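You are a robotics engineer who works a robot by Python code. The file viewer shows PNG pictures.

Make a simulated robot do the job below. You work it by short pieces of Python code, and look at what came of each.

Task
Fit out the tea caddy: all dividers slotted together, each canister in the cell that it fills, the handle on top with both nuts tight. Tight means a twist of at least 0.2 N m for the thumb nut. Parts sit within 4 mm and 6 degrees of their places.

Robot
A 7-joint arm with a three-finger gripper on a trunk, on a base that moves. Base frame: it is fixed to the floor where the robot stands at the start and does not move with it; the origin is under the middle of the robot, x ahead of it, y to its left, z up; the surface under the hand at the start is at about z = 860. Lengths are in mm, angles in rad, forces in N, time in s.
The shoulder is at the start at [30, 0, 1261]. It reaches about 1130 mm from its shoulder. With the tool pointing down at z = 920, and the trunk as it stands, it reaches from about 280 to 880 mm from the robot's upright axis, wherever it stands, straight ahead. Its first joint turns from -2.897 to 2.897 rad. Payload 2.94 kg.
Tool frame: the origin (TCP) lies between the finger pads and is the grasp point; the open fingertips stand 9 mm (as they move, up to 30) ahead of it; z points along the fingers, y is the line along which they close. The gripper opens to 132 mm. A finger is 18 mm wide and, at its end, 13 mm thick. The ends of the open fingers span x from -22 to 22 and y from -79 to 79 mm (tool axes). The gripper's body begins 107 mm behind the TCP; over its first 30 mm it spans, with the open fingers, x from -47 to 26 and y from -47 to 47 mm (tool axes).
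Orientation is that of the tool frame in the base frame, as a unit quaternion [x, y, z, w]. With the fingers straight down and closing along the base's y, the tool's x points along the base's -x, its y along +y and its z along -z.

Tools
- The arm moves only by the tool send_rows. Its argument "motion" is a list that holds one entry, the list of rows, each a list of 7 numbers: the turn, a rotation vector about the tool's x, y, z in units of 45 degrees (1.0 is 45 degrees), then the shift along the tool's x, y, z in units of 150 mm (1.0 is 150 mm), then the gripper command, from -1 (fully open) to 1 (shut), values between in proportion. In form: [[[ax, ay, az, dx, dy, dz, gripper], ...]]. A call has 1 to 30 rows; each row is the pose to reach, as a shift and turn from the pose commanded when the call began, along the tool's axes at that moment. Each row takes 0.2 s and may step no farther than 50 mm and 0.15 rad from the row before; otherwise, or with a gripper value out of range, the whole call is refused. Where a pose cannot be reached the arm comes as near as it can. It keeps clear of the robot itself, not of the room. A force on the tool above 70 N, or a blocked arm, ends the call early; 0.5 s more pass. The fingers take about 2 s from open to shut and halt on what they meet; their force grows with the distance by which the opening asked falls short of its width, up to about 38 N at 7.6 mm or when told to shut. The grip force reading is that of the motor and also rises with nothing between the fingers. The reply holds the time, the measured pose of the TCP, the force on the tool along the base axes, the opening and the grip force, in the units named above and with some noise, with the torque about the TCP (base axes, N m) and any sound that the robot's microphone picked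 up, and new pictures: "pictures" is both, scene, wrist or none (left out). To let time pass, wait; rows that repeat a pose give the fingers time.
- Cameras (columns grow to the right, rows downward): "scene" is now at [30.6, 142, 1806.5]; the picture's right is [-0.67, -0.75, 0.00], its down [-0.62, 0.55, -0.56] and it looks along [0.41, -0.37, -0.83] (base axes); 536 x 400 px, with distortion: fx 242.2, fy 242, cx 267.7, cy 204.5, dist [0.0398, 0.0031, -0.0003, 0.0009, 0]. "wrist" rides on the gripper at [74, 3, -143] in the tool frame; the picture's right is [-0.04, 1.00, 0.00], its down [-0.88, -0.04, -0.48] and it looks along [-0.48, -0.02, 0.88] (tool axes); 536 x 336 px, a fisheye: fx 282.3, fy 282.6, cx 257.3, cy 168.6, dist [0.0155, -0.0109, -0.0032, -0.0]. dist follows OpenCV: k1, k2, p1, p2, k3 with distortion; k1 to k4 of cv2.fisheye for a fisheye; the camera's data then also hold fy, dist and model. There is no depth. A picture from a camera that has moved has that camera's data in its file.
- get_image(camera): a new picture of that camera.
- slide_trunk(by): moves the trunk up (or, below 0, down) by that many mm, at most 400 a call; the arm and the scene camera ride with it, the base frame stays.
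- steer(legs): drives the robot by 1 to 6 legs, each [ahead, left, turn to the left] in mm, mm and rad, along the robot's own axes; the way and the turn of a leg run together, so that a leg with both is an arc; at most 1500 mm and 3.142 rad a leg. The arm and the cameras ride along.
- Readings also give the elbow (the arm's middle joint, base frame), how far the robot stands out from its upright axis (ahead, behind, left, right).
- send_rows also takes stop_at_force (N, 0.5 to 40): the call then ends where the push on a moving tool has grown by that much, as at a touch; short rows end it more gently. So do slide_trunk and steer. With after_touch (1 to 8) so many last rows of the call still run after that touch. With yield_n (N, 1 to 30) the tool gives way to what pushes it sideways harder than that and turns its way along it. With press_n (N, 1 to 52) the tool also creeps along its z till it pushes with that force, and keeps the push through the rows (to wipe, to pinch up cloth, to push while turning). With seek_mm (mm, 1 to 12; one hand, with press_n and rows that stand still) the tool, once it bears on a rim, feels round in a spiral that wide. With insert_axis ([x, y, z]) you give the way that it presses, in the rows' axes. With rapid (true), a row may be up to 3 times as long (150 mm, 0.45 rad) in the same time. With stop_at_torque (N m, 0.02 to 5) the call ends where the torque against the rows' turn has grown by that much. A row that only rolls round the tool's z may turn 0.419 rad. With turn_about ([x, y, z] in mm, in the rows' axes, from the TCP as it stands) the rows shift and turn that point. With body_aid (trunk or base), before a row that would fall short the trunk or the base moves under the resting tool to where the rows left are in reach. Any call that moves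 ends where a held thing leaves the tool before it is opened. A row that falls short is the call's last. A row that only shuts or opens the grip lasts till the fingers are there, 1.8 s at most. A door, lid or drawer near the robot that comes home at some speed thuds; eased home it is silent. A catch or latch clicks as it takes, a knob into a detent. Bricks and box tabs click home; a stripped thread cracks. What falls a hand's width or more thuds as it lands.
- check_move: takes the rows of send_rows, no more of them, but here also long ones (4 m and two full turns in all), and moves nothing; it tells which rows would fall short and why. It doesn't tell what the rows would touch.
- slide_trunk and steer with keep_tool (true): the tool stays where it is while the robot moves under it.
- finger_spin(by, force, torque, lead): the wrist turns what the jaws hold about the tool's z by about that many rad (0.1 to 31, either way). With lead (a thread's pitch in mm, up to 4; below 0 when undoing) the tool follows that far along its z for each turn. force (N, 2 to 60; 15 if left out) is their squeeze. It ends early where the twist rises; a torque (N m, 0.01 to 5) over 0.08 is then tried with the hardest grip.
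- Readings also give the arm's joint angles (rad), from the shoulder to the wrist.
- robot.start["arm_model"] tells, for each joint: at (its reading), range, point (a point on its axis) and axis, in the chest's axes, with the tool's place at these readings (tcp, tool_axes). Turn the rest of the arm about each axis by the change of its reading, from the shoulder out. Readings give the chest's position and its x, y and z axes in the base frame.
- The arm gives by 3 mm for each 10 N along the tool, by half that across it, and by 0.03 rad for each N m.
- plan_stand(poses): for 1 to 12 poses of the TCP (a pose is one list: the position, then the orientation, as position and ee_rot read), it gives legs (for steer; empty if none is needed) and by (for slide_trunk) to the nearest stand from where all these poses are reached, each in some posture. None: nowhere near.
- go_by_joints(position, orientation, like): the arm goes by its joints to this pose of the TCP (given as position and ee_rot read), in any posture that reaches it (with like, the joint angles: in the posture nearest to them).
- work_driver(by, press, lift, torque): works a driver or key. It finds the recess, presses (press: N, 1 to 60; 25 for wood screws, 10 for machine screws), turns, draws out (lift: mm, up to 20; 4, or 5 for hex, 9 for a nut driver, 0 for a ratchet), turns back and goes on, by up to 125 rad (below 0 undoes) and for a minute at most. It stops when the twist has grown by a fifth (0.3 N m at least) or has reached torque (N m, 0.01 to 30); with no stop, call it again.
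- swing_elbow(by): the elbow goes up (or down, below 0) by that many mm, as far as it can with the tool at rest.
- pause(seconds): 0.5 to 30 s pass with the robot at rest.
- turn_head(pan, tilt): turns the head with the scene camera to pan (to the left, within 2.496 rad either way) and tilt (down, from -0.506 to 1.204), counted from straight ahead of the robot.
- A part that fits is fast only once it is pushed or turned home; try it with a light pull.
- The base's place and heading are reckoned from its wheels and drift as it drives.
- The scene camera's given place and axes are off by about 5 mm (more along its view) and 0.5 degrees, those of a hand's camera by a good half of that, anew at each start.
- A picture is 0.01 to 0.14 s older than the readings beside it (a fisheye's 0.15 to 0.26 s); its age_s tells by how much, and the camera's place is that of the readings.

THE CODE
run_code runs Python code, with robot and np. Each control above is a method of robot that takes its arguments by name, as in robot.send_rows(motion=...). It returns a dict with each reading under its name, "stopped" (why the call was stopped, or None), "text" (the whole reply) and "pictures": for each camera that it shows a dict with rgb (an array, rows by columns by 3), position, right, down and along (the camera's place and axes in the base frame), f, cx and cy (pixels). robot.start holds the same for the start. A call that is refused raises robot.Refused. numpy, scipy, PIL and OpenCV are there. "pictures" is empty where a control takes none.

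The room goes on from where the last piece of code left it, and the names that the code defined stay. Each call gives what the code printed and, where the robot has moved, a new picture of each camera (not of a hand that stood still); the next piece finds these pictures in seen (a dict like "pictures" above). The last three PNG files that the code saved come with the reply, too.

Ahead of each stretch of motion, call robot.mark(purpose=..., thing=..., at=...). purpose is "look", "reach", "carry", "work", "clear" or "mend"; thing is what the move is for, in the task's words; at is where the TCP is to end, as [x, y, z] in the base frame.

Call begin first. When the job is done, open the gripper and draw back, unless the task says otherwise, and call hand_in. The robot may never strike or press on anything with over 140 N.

Request:
begin()

```text
The code runs in /workdir/runs/start0.
clock: 0.0
position: [489.3, -94.5, 1209.3]
ee_rot: [0.0, 1.0, 0.001, -0.002]
ft_force: [0.0, 0.9, 0.7]
ft_torque: [0.0, 0.04, -0.03]
gripper_width: 132.1
grasp_force: 0.0
joint angles: [0.206, -0.04, 0.37, 1.854, 0.0, 0.958, -0.208]
elbow: [127.3, -20.1, 1683.7]
trunk travel left (down, up): [-325.0, 215.0]
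robot x, y, heading: [1.5, -1.0, -0.002]
stands out: [547.0, 270.0, 270.0, 270.0]
chest position: [3.0, 0.9, 1260.8]
chest axes: [[1.0, 0.0, -0.0034], [0.0, 1.0, -0.0003], [0.0034, 0.0003, 1.0]]
head pan, tilt: [-0.728, 0.977]
at 0 s; pictures: scene, wrist
```

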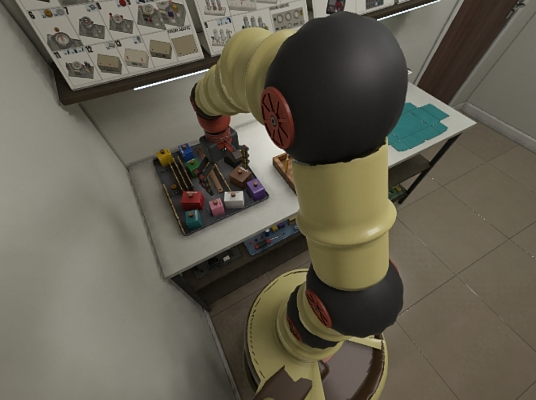

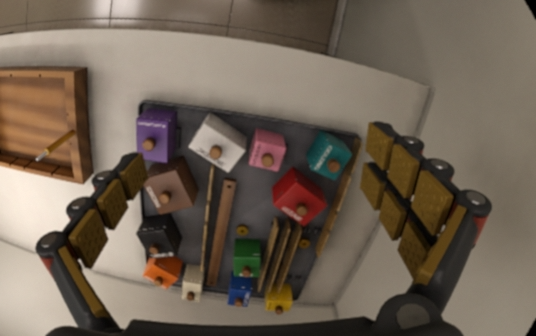

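```python
import numpy as np, cv2, json
from PIL import Image
s=robot.start
for k,v in s.items():
    if k!='pictures': print(k, v if k!='text' else '')
for c,p in s['pictures'].items():
    print(c,{k:v for k,v in p.items() if k!='rgb'})
def up(img,box=None,k=3,name='a.png'):
    if box: img=img[box[1]:box[3],box[0]:box[2]]
    Image.fromarray(img).resize((img.shape[1]*k,img.shape[0]*k),Image.LANCZOS).save(name)
up(s['pictures']['wrist']['rgb'],None,3,'w.png')
up(s['pictures']['scene']['rgb'],None,3,'s.png')
```

```text
stopped None
text 
clock 0.0
position [489.3, -94.5, 1209.3]
ee_rot [0.0, 1.0, 0.001, -0.002]
ft_force [0.0, 0.9, 0.7]
ft_torque [0.0, 0.04, -0.03]
gripper_width 132.1
grasp_force 0.0
joint angles [0.206, -0.04, 0.37, 1.854, 0.0, 0.958, -0.208]
elbow [127.3, -20.1, 1683.7]
trunk travel left (down, up) [-325.0, 215.0]
robot x, y, heading [1.5, -1.0, -0.002]
stands out [547.0, 270.0, 270.0, 270.0]
chest position [3.0, 0.9, 1260.8]
chest axes [[1.0, 0.0, -0.0034], [0.0, 1.0, -0.0003], [0.0034, 0.0003, 1.0]]
head pan, tilt [-0.728, 0.977]
arm_model {'at': [0.20647, -0.04084, 0.36984, 1.85302, 0.00052, 0.95731, -0.207], 'range': [[-2.86234, 2.86234], [-1.46608, 2.05949], [-0.45379, 1.65806], [0.03491, 2.56563], [-2.86234, 2.86234], [-2.00713, 2.00713], [-3.00197, 3.00197]], 'point': [[26.4, -0.4, -176.8], [25.8, -0.4, 1.2], [16.1, 1.4, 224.5], [124.6, -21.6, 423.1], [254.0, -48.6, 381.7], [479.5, -95.7, 221.4], [479.9, -95.7, 151.4]], 'axis': [[0.0034, 0.0003, -1.0], [0.2051, 0.9787, 0.001], [0.2051, 0.9787, 0.001], [0.2051, 0.9787, 0.001], [0.8034, -0.1678, -0.5712], [0.2054, 0.9787, 0.0015], [0.0056, 0.0003, -1.0]], 'slides': [False, False, False, False, False, False, False], 'tcp': [481.0, -95.6, -46.6], 'tool_axes': [[-1.0, 0.0, -0.0056], [0.0, 1.0, 0.0003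], [0.0056, 0.0003, -1.0]]}
scene {'position': array([  30.6,  142. , 1806.5]), 'right': array([-0.6651, -0.7467,  0.0025]), 'down': array([-0.6211,  0.5514, -0.5569]), 'along': array([ 0.4145, -0.3719, -0.8306]), 'f': 242.2, 'cx': 267.7, 'cy': 204.5, 'fy': 242.0, 'dist': array([ 0.0398,  0.0031, -0.0003,  0.0009,  0.    ]), 'model': 'radial', 'age_s': 0.092}
wrist {'position': array([ 415.5,  -91.2, 1352.6]), 'right': array([4.370e-02, 9.991e-01, 1.000e-04]), 'down': array([ 0.8791, -0.0385,  0.4751]), 'along': array([ 0.4746, -0.0206, -0.8799]), 'f': 282.3, 'cx': 257.3, 'cy': 168.6, 'fy': 282.6, 'dist': array([ 0.0155, -0.0109, -0.0032, -0.    ]), 'model': 'fisheye', 'age_s': 0.256}
at 0 s; pictures: w.png, s.png
```

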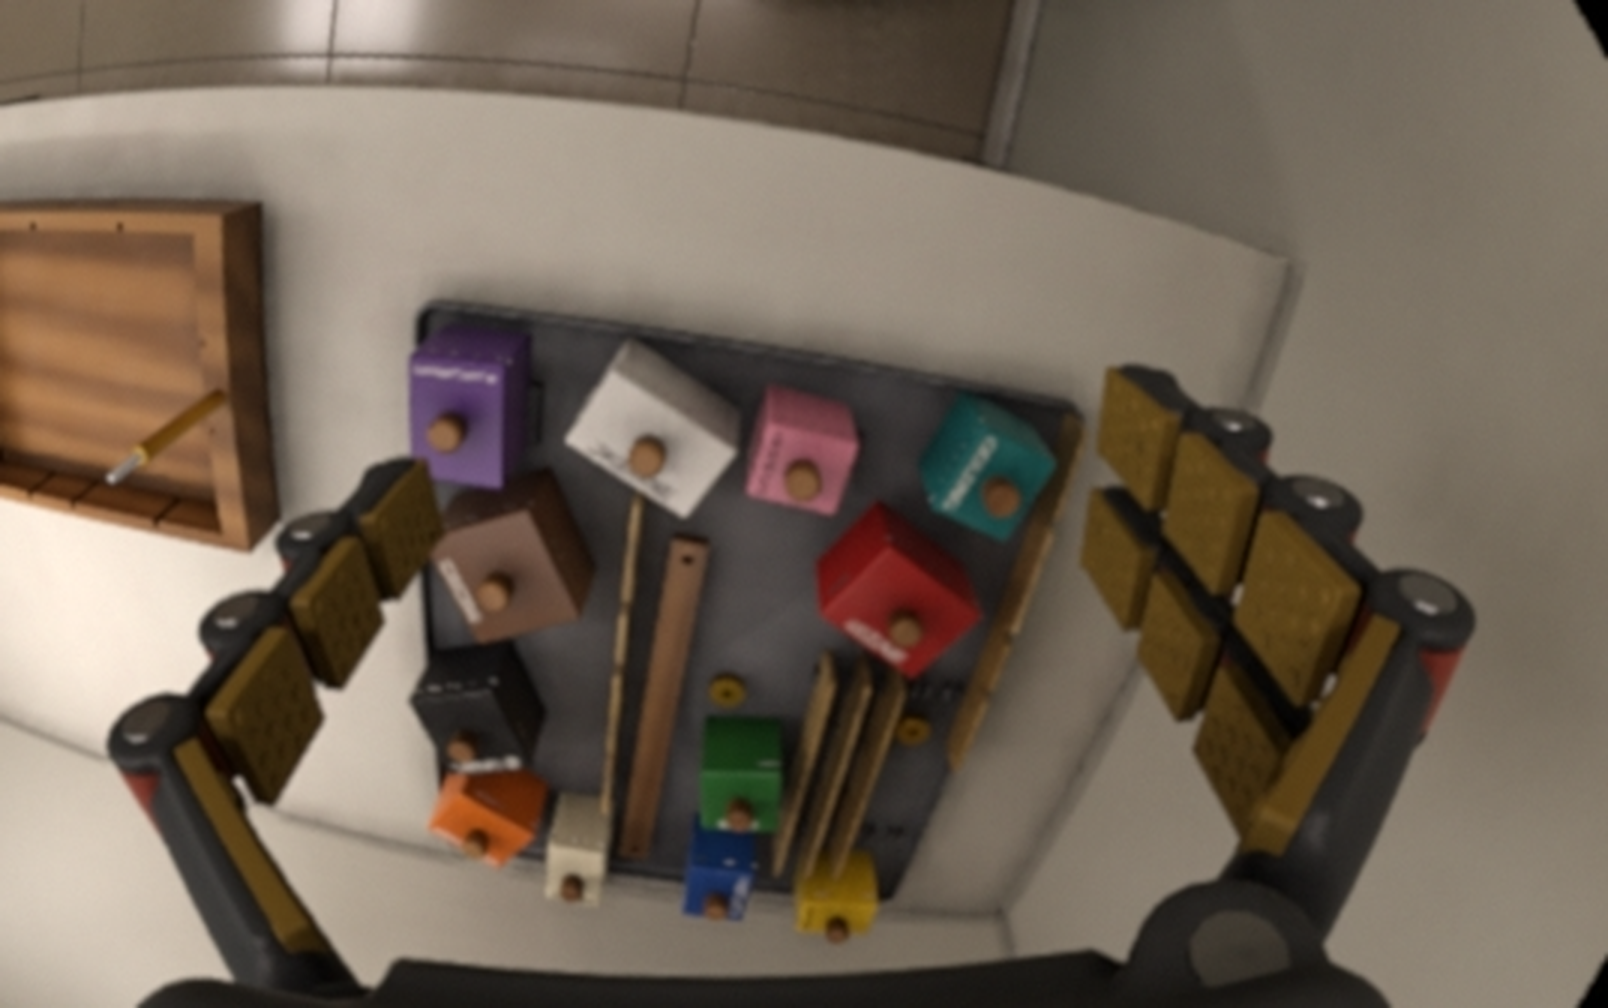

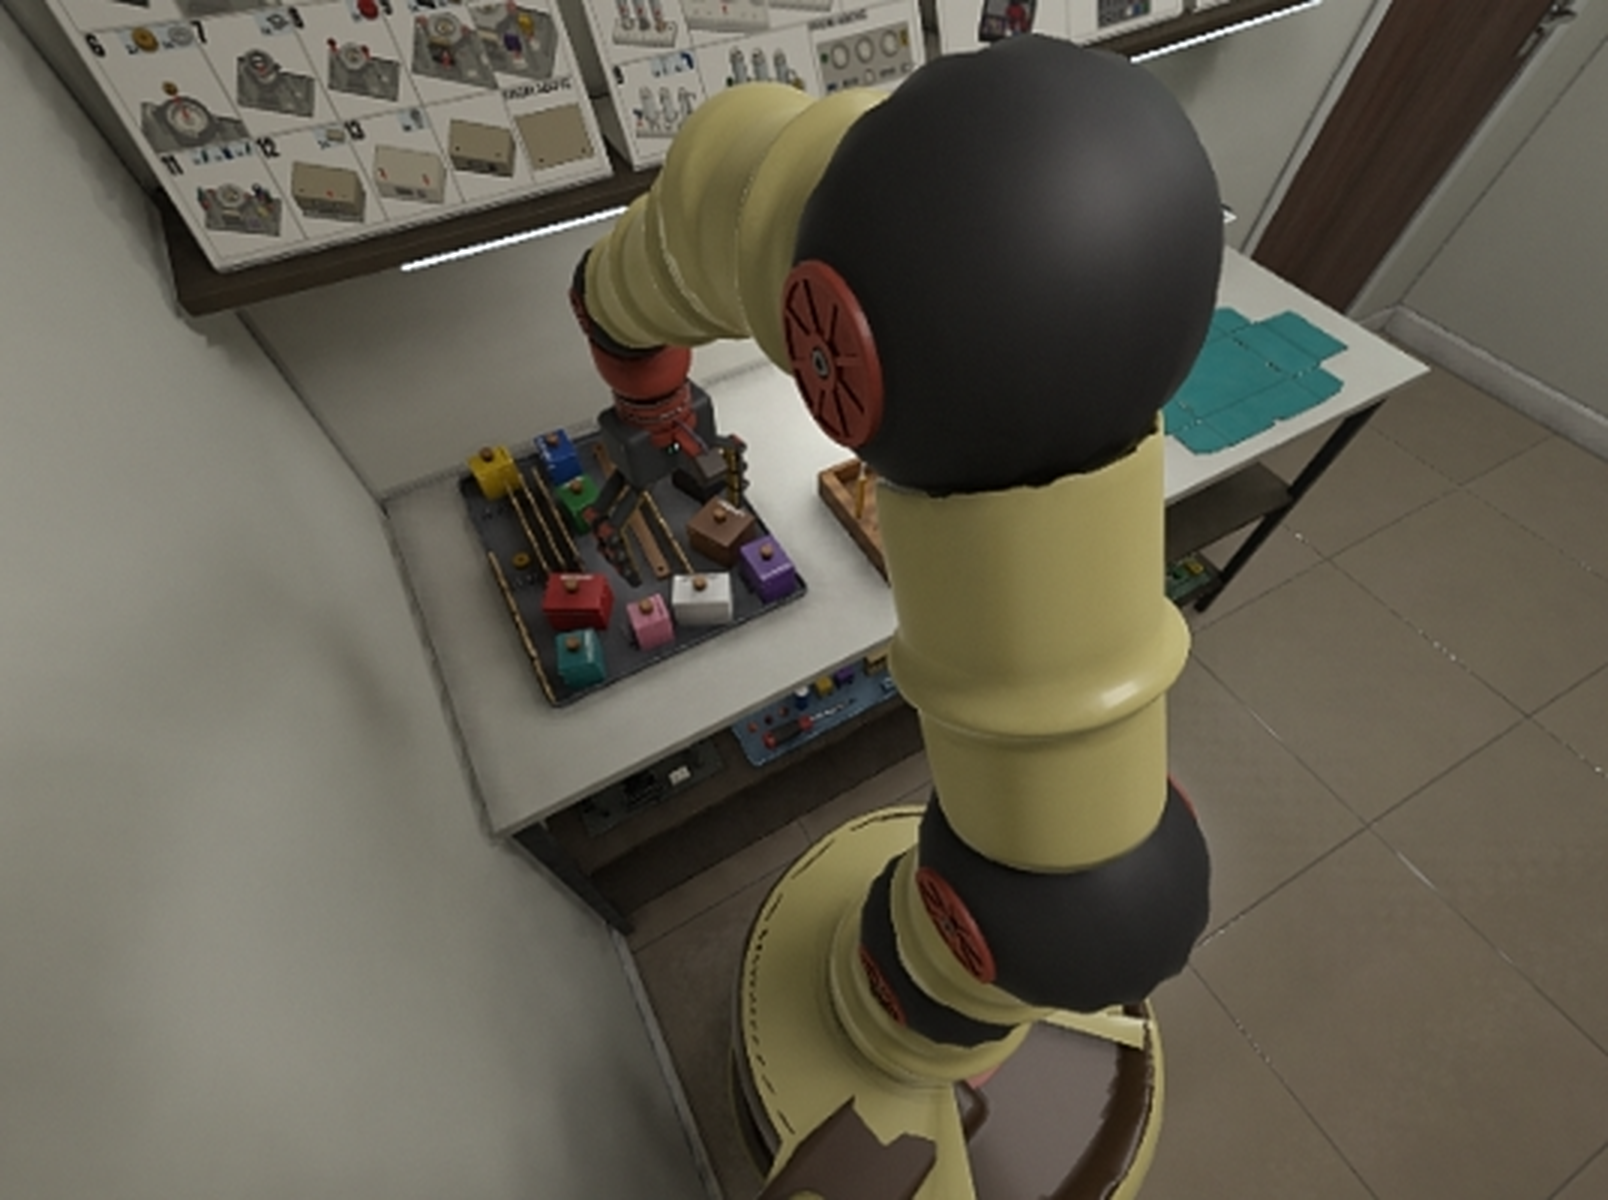

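```python
from scipy.spatial.transform import Rotation as Rot
from scipy.optimize import least_squares
def ray(p,uv):
    uv=np.atleast_2d(np.array(uv,float))
    K=np.array([[p['f'],0,p['cx']],[0,p['fy'],p['cy']],[0,0,1]])
    if p['model']=='fisheye':
        x=(uv[:,0]-p['cx'])/p['f']; y=(uv[:,1]-p['cy'])/p['fy']
        rd=np.hypot(x,y); th=rd.copy(); k=p['dist']
        for i in range(20):
            th=rd/(1+k[0]*th**2+k[1]*th**4+k[2]*th**6+k[3]*th**8)
        s_=np.sin(th)/np.maximum(rd,1e-9)
        d=np.stack([x*s_,y*s_,np.cos(th)],1)
    else:
        n=cv2.undistortPoints(uv.reshape(-1,1,2),K,np.array(p['dist'])).reshape(-1,2)
        d=np.c_[n,np.ones(len(n))]; d/=np.linalg.norm(d,axis=1)[:,None]
    M=np.array([p['right'],p['down'],p['along']])
    return d@M
def proj(p,X):
    X=np.atleast_2d(np.array(X,float))
    M=np.array([p['right'],p['down'],p['along']])
    c=(X-p['position'])@M.T
    if p['model']=='fisheye':
        r=np.hypot(c[:,0],c[:,1]); th=np.arctan2(r,c[:,2]); k=p['dist']
        rd=th*(1+k[0]*th**2+k[1]*th**4+k[2]*th**6+k[3]*th**8)
        s_=rd/np.maximum(r,1e-9)
        return np.stack([p['cx']+p['f']*c[:,0]*s_,p['cy']+p['fy']*c[:,1]*s_],1)
    else:
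        x=c[:,0]/c[:,2]; y=c[:,1]/c[:,2]; r2=x*x+y*y; k=p['dist']
        g=1+k[0]*r2+k[1]*r2**2+k[4]*r2**3
        xd=x*g+2*k[2]*x*y+k[3]*(r2+2*x*x); yd=y*g+k[2]*(r2+2*y*y)+2*k[3]*x*y
        return np.stack([p['cx']+p['f']*xd,p['cy']+p['fy']*yd],1)
def bp(p,uv,z):
    d=ray(p,uv); t=(z-p['position'][2])/d[:,2]
    return p['position']+d*t[:,None]
def tri(obs):
    A=np.zeros((3,3));b=np.zeros(3)
    for p,uv in obs:
        d=ray(p,uv)[0]; M=np.eye(3)-np.outer(d,d); A+=M; b+=M@p['position']
    X=np.linalg.solve(A,b)
    return X,[np.round(proj(p,X)[0]-uv,1) for p,uv in obs]
def avg(cam,n=8):
    ims=[];ps=[]
    for i in range(n):
        r=robot.get_image(camera=cam); p=r['pictures'][cam]; ims.append(p['rgb'].astype(float)); ps.append(p)
    p=dict(ps[-1]); p['f32']=np.mean(ims,0).astype(np.float32); p['rgb']=np.clip(p['f32']+.5,0,255).astype(np.uint8)
    for k in ['position','right','down','along']:
        p[k]=np.mean([q[k] for q in ps],0)
    return p
def ortho(p,z,x0,x1,y0,y1,res=0.5,name=None,grid=50,gain=1.0):
    # top view: up = +x, left = +y
    xs=np.arange(x1,x0,-res); ys=np.arange(y1,y0,-res)
    X,Y=np.meshgrid(xs,ys,indexing='ij')
    uv=proj(p,np.c_[X.ravel(),Y.ravel(),np.full(X.size,z)]).astype(np.float32)
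    im=cv2.remap(p.get('f32',p['rgb'].astype(np.float32)),uv[:,0].reshape(X.shape),uv[:,1].reshape(X.shape),cv2.INTER_CUBIC)
    im=np.clip(im*gain,0,255).astype(np.uint8).copy()
    if grid:
        for x in np.arange(np.ceil(x0/grid)*grid,x1,grid):
            r=int(round((x1-x)/res)); cv2.line(im,(0,r),(12,r),(0,255,255),1); cv2.putText(im,str(int(x)),(14,r+4),0,0.4,(0,255,255),1)
            for y in np.arange(np.ceil(y0/grid)*grid,y1,grid):
                c=int(round((y1-y)/res)); cv2.drawMarker(im,(c,r),(0,255,255),cv2.MARKER_CROSS,5,1)
        for y in np.arange(np.ceil(y0/grid)*grid,y1,grid):
            c=int(round((y1-y)/res)); cv2.line(im,(c,0),(c,12),(0,255,255),1); cv2.putText(im,str(int(y)),(c-14,24),0,0.4,(0,255,255),1)
    if name: Image.fromarray(im).save(name)
    return im
W0=avg('wrist'); S0=avg('scene')
print(W0['position'],S0['position'])
r=robot.get_image(camera='wrist'); print(r['text'])
ortho(W0,860,250,900,-600,250,0.6,'o1.png',gain=1.3)
ortho(S0,860,250,900,-600,250,0.6,'o2.png',gain=1.3)
up(S0['rgb'],(130,110,330,260),7,'s.png')
```

```text
[ 415.5  -91.2 1352.6] [  30.6  142.  1806.5]
taken
at 0 s; pictures: o1.png, o2.png, s.png
```

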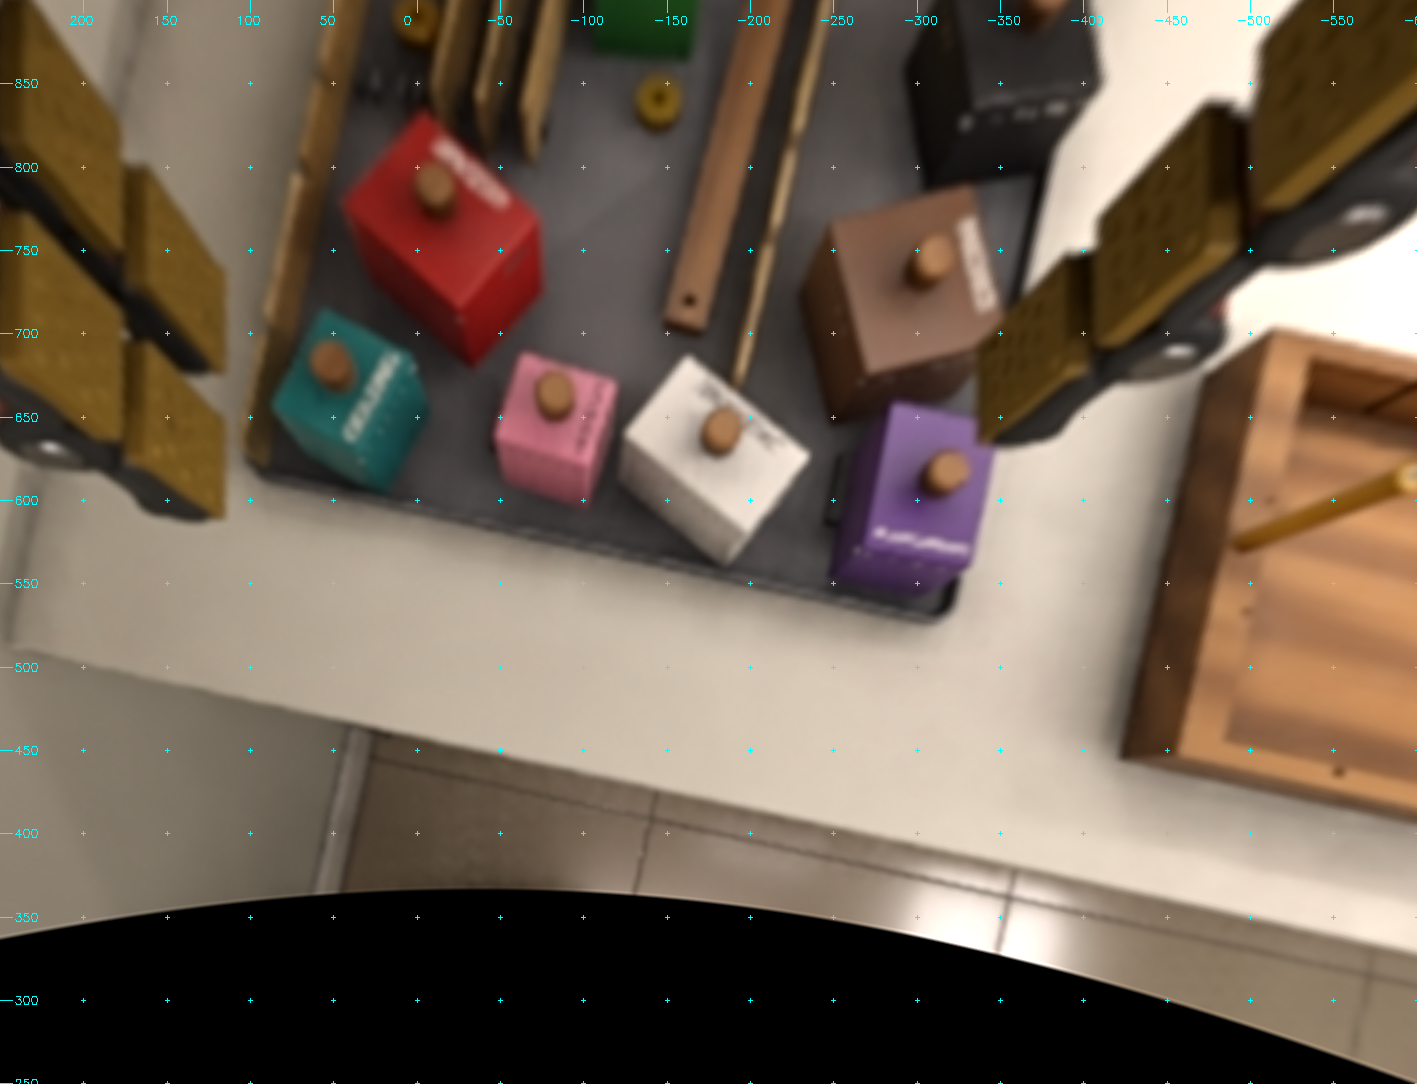

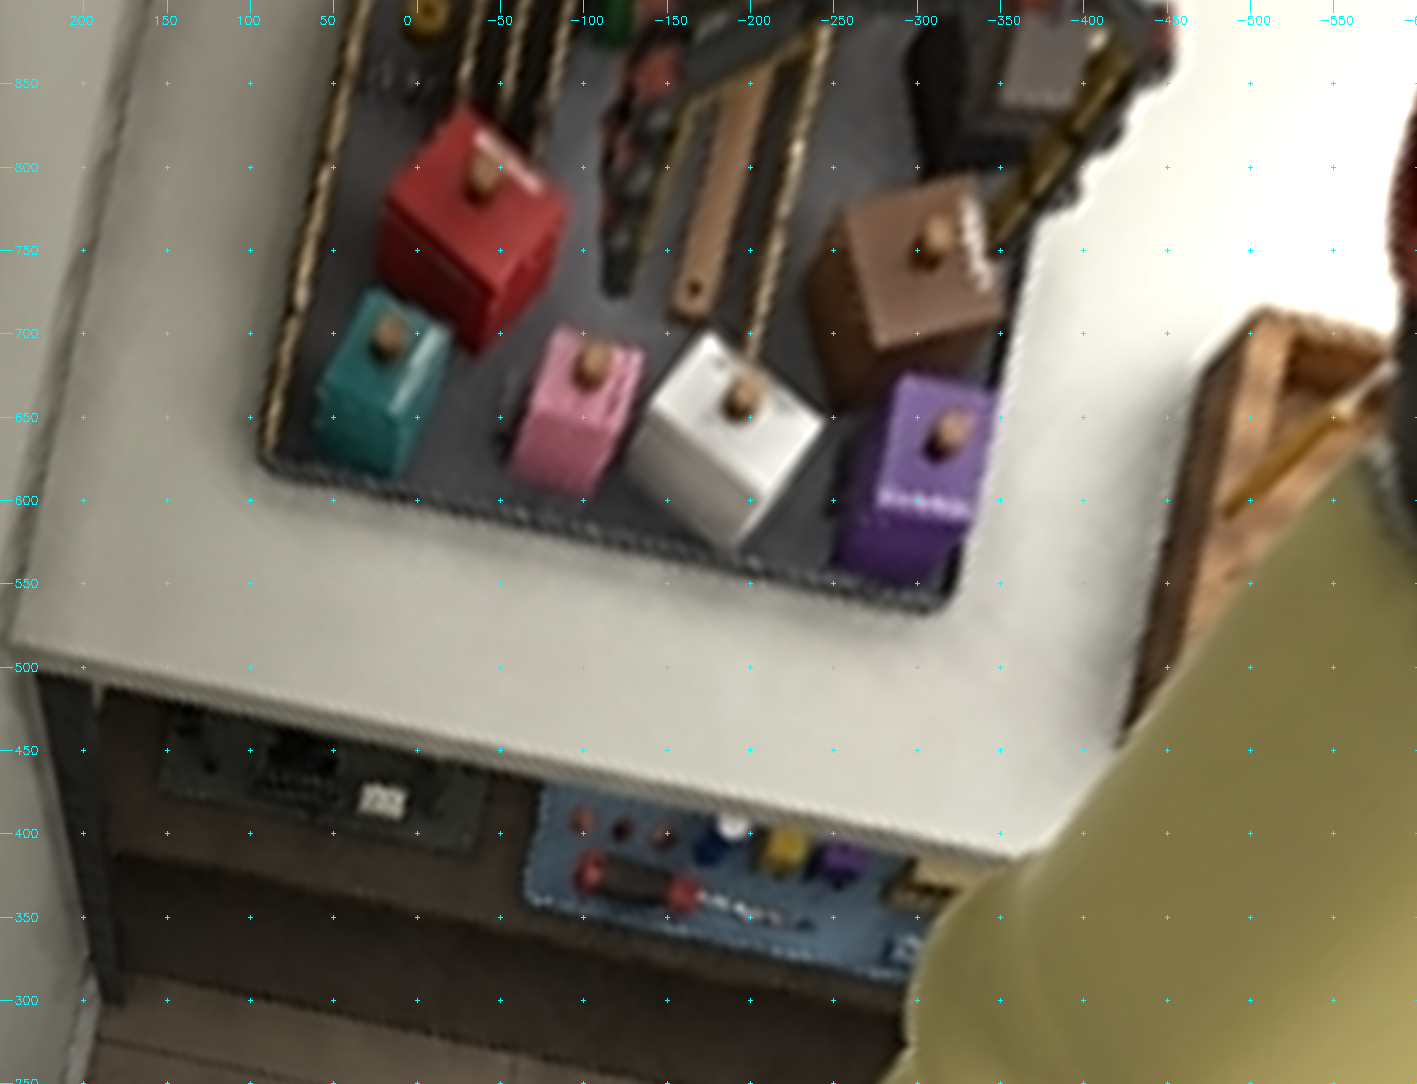

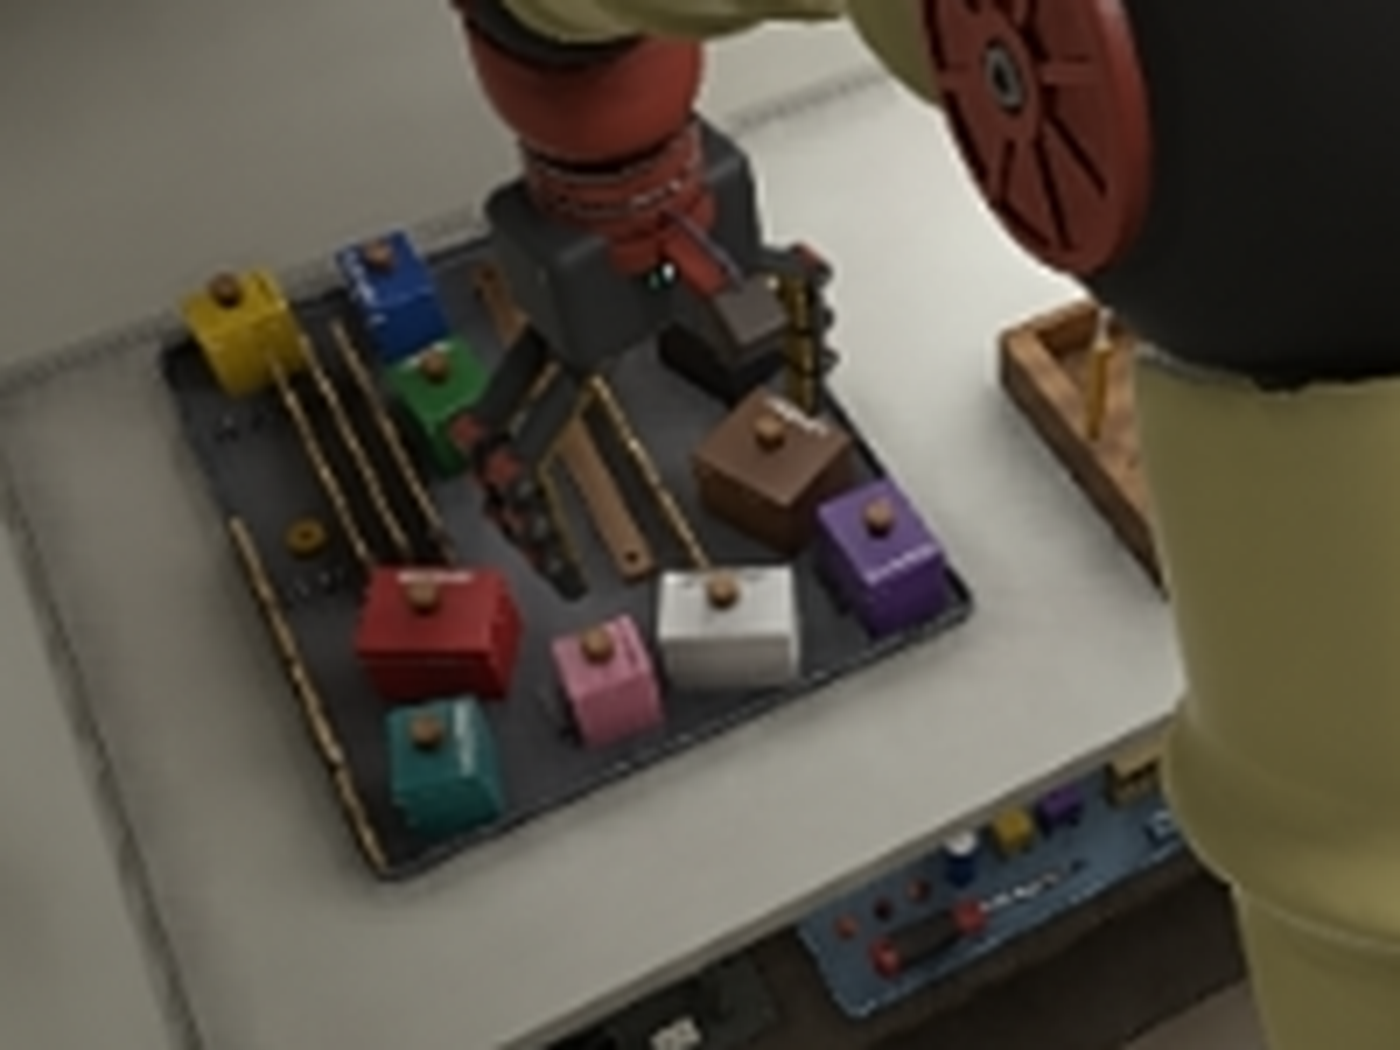

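```python
robot.mark(purpose='look',thing='sheets above the bench',at=[489.3,-94.5,1209.3])
r=robot.turn_head(pan=-0.45,tilt=0.55)
print(r['text'])
S1=avg('scene'); up(S1['rgb'],None,3,'s.png')
print({k:v for k,v in S1.items() if k not in('rgb','f32')})
```

```text
clock: 1.3
position: [489.0, -94.2, 1209.4]
ee_rot: [0.0, 1.0, 0.001, -0.002]
ft_force: [-0.8, 0.8, 0.2]
ft_torque: [0.0, 0.01, 0.02]
gripper_width: 132.1
grasp_force: 0.0
joint angles: [0.206, -0.042, 0.37, 1.854, 0.0, 0.958, -0.206]
elbow: [127.3, -20.1, 1683.7]
trunk travel left (down, up): [-325.0, 215.0]
robot x, y, heading: [1.5, -1.0, -0.002]
stands out: [547.0, 270.0, 273.0, 270.0]
chest position: [3.0, 0.9, 1260.8]
chest axes: [[1.0, 0.0, -0.0034], [0.0, 1.0, -0.0003], [0.0034, 0.0003, 1.0]]
head pan, tilt: [-0.452, 0.55]
{'position': array([  59.7,  150.1, 1842.4]), 'right': array([-0.4363, -0.8998,  0.0018]), 'down': array([-0.4732,  0.2278, -0.851 ]), 'along': array([ 0.7653, -0.3721, -0.5252]), 'f': 242.2, 'cx': 267.7, 'cy': 204.5, 'fy': 242.0, 'dist': array([ 0.0398,  0.0031, -0.0003,  0.0009,  0.    ]), 'model': 'radial', 'age_s': 0.086}
at 1 s; pictures: scene, wrist, s.png
```

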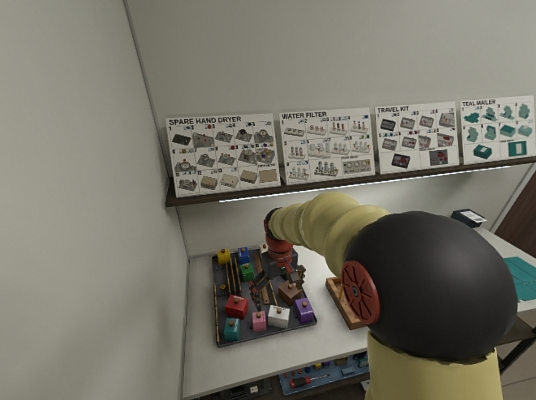

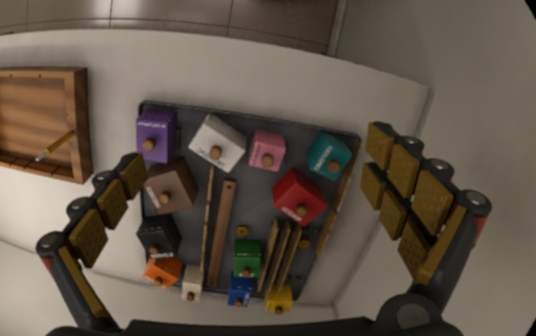

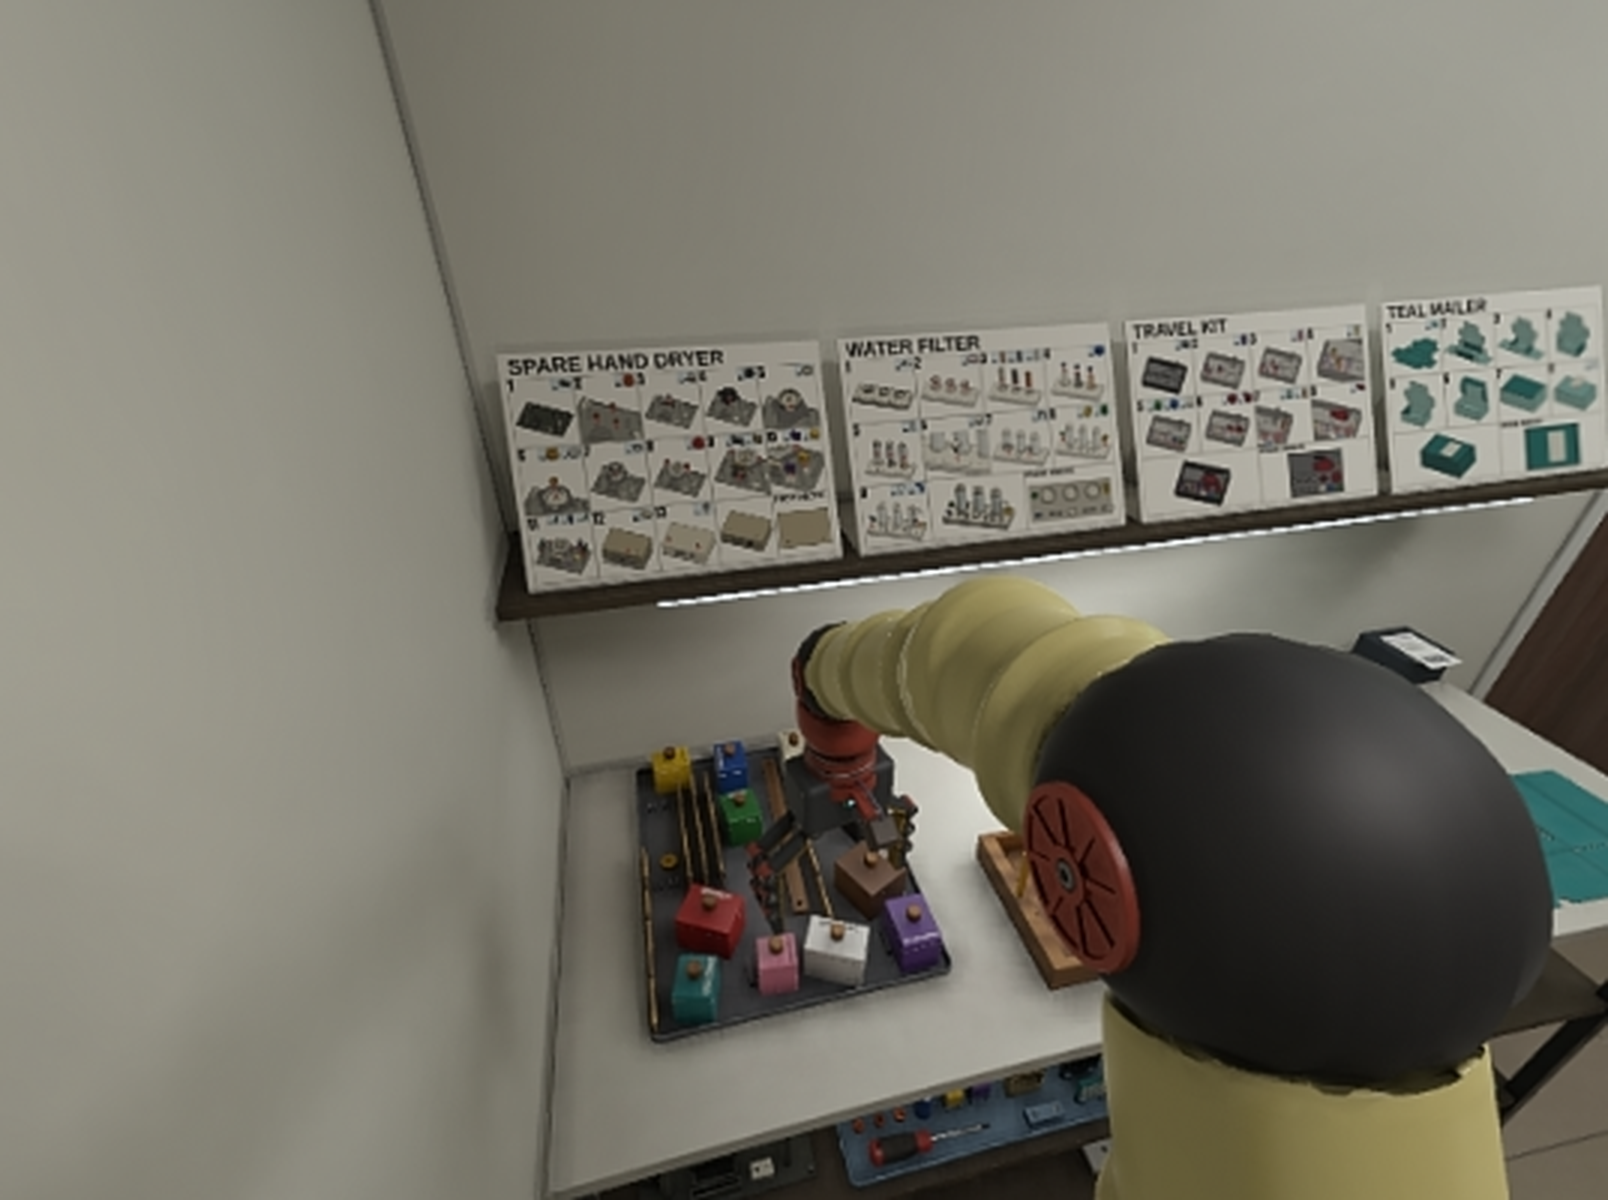

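```python
# bench edge from pictures
e=bp(W0,[[0,103/3],[300/3,87/3],[700/3,112/3],[1000/3,170/3],[1280/3,258/3]],860); print(e)
a=np.polyfit(e[:,1],e[:,0],1); print(np.degrees(np.arctan(a[0])))
TH=-np.arctan(a[0])
def Rz(a): return np.array([[np.cos(a),-np.sin(a),0],[np.sin(a),np.cos(a),0],[0,0,1]])
def T2B(x): return np.array(x,float)@Rz(TH).T
def B2T(x): return np.array(x,float)@Rz(TH)
def camT(p):
    q=dict(p)
    for k in ['position','right','down','along']: q[k]=B2T(p[k])
    return q
print(B2T(e))
ortho(camT(W0),860,400,1150,-650,400,0.7,'o1.png',gain=1.3)
ortho(camT(S1),860,400,1150,-650,400,0.7,'o2.png',gain=1.3)
# wall corner and shelf
c=B2T(bp(S1,[[567/3,775/3]],860)); print('corner',c)
q=camT(S1)
for nm,uv in [('shelf front-left top',(497/3,612/3)),('shelf front-left bottom',(499/3,622/3)),('shelf back-left',(507/3,533/3))]:
    d=ray(q,uv)[0]; t=(c[0,1]-q['position'][1])/d[1]; print(nm,q['position']+t*d, ' on back wall:', q['position']+(c[0,0]-q['position'][0])/d[0]*d)
print(tri([(camT(S1),np.array((499/3,622/3))),(camT(S0),np.array((190/3,315/3)))]))
```

```text
[[ 311.62952264 -668.62635247  860.        ]
 [ 377.94776405 -378.5008623   860.        ]
 [ 428.90053823 -132.07791482  860.        ]
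 [ 466.01911839   39.15021868  860.        ]
 [ 511.78178043  237.60674966  860.        ]]
12.353709507568329
[[ 447.46393663 -586.47266263  860.        ]
 [ 450.17536783 -288.87636337  860.        ]
 [ 447.22710446  -37.2580771   860.        ]
 [ 446.85261504  137.94672435  860.        ]
 [ 449.09664596  341.59883028  860.        ]]
corner [[1112.56906433  353.98487376  860.        ]]
shelf front-left top [ 895.92416565  353.98487376 1350.0528849 ]  on back wall: [1112.56906433  402.45617477 1227.41052457]
shelf front-left bottom [ 892.79899579  353.98487376 1336.76295624]  on back wall: [1112.56906433  403.33271023 1208.53242946]
shelf back-left [1079.26765538  353.98487376 1377.06381469]  on back wall: [1112.56906433  360.13839499 1362.34831701]
(array([ 824.39831643,  339.09798578, 1376.61519507]), [array([-0.1,  0. ]), array([ 0.2, -0. ])])
at 1 s; pictures: o1.png, o2.png
```

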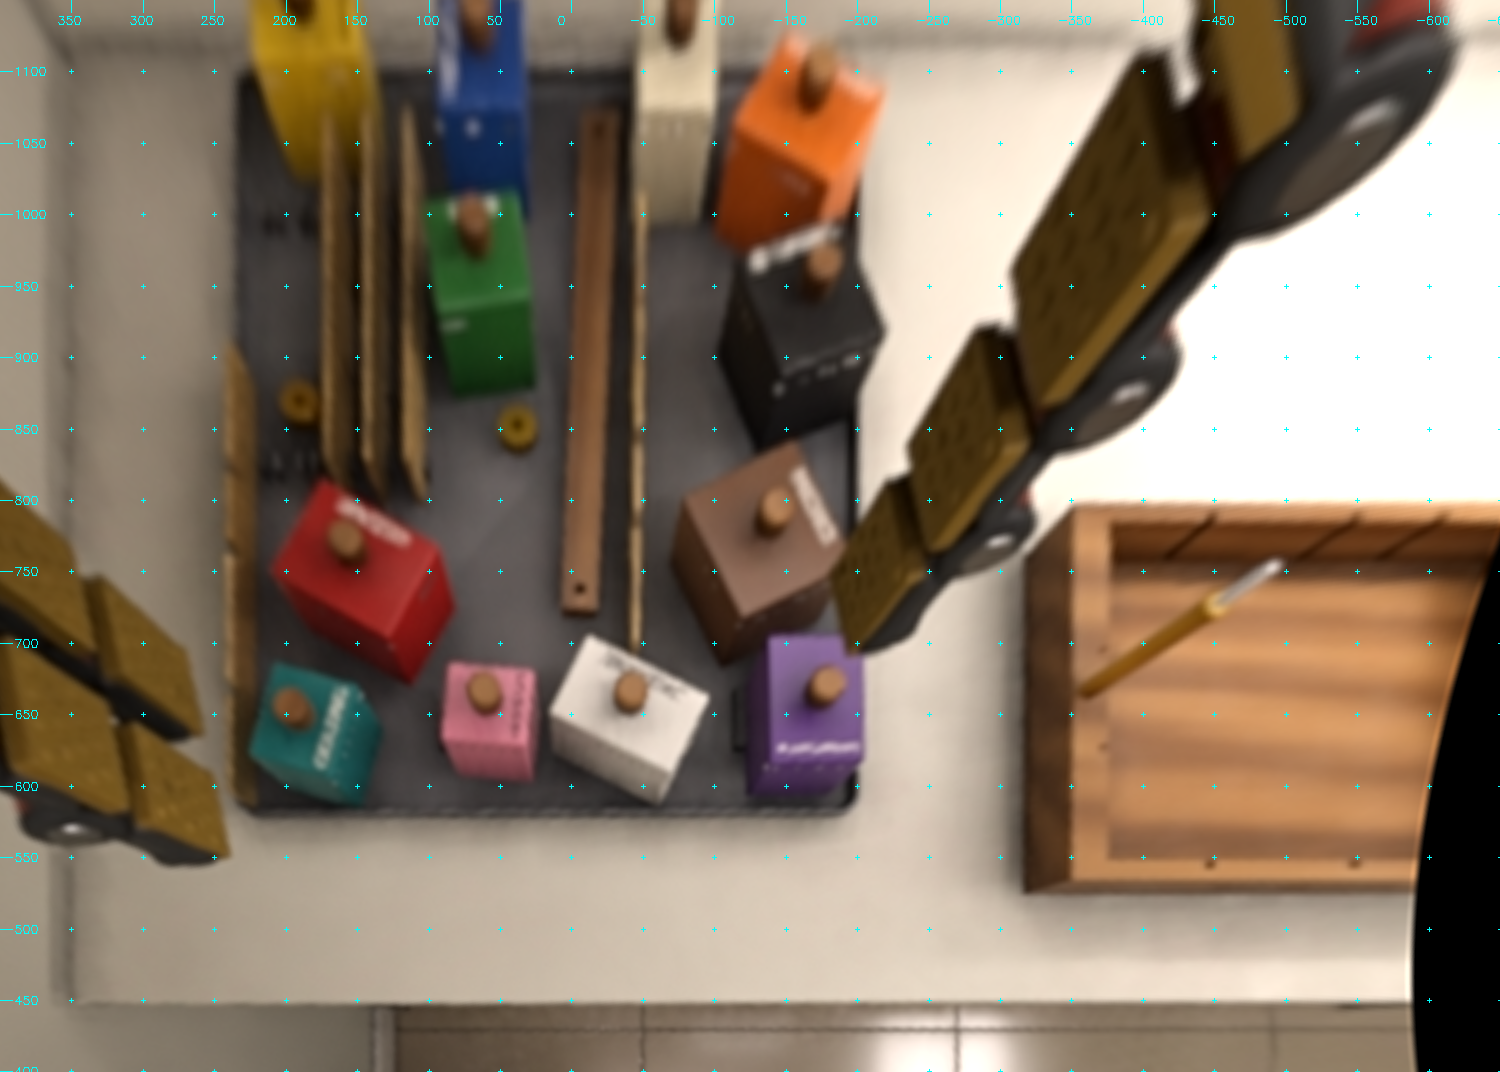

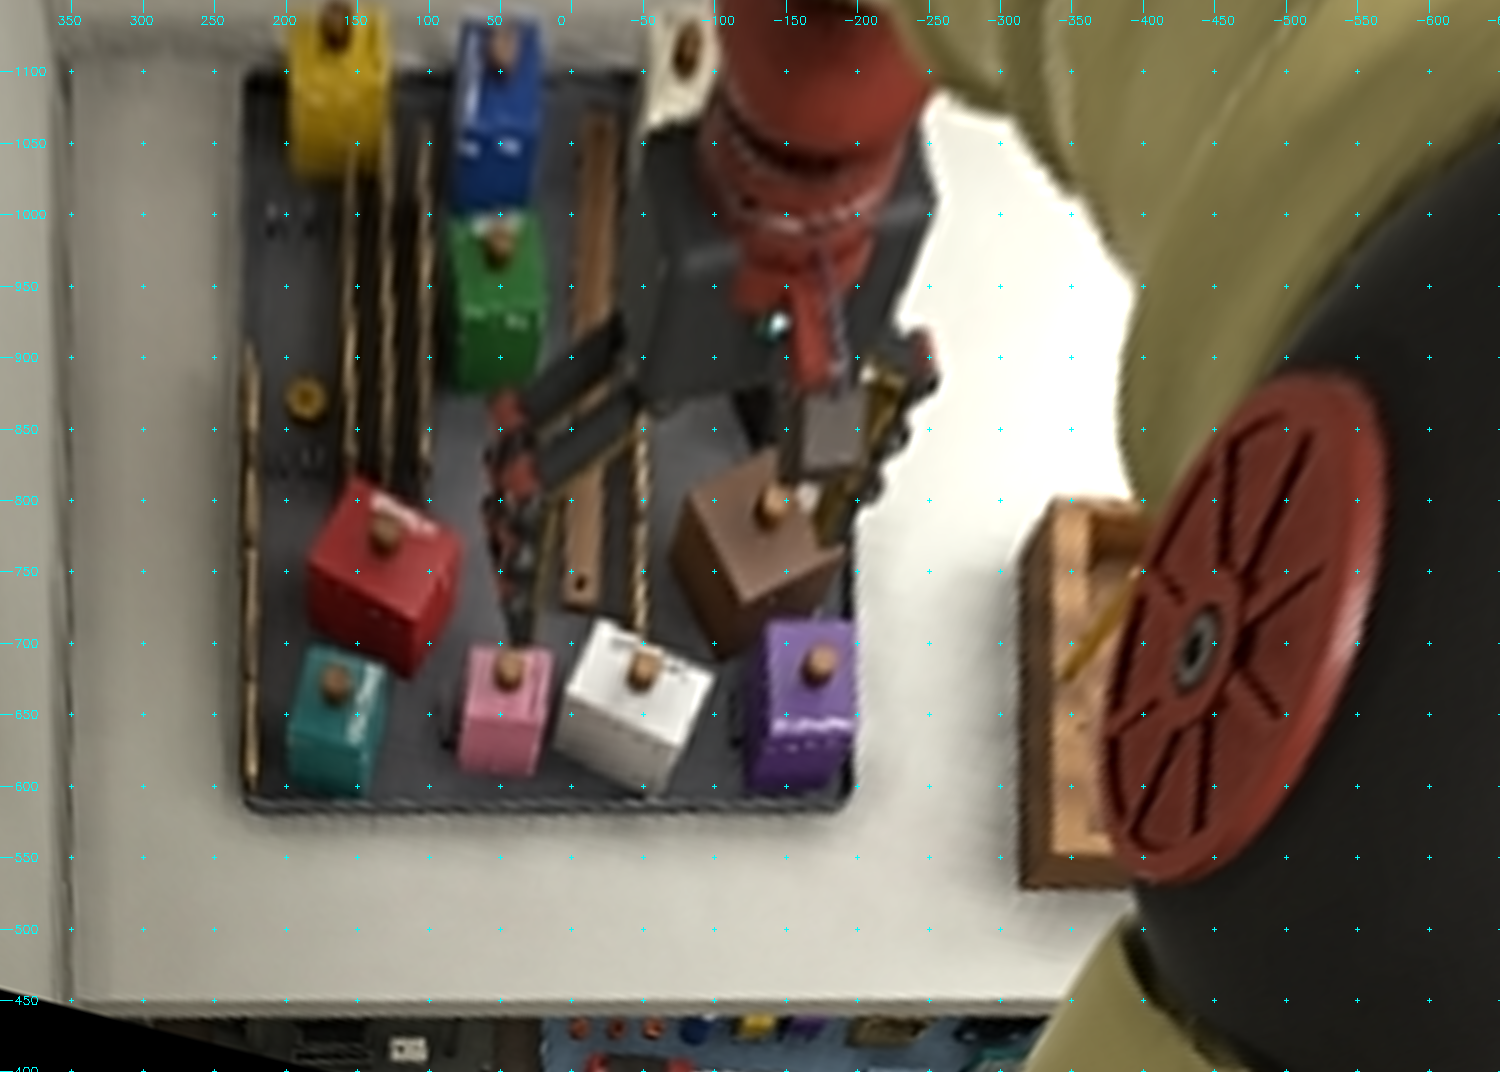

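```python
tgt=T2B([158,-150,0]); print(tgt)
robot.mark(purpose='reach',thing='tray of parts and tea caddy',at=[489+tgt[0],-94+tgt[1],1209])
r=robot.steer(legs=[[float(tgt[0]-1.5),float(tgt[1]+1.0),0.0]])
print(r['text'])
W1=avg('wrist'); S2=avg('scene')
up(W1['rgb'],None,3,'w.png')
ortho(camT(W1),860,400,1150,-750,300,0.7,'o1.png',gain=1.3)
```

```text
[ 122.24965352 -180.33031418    0.        ]
clock: 3.1
position: [608.9, -270.0, 1211.5]
ee_rot: [-0.004, 1.0, -0.001, 0.002]
ft_force: [0.1, -0.4, 0.3]
ft_torque: [0.02, 0.03, 0.05]
gripper_width: 132.1
grasp_force: 0.1
joint angles: [0.204, -0.047, 0.37, 1.857, 0.0, 0.958, -0.204]
elbow: [248.2, -200.8, 1685.4]
trunk travel left (down, up): [-325.0, 215.0]
robot x, y, heading: [123.3, -182.0, 0.006]
stands out: [543.0, 302.0, 276.0, 270.0]
chest position: [123.9, -176.6, 1260.5]
chest axes: [[1.0, 0.0044, -0.0019], [-0.0044, 1.0, -0.0021], [0.0019, 0.0021, 1.0]]
head pan, tilt: [-0.452, 0.55]
at 3 s; pictures: scene, wrist, w.png, o1.png
```

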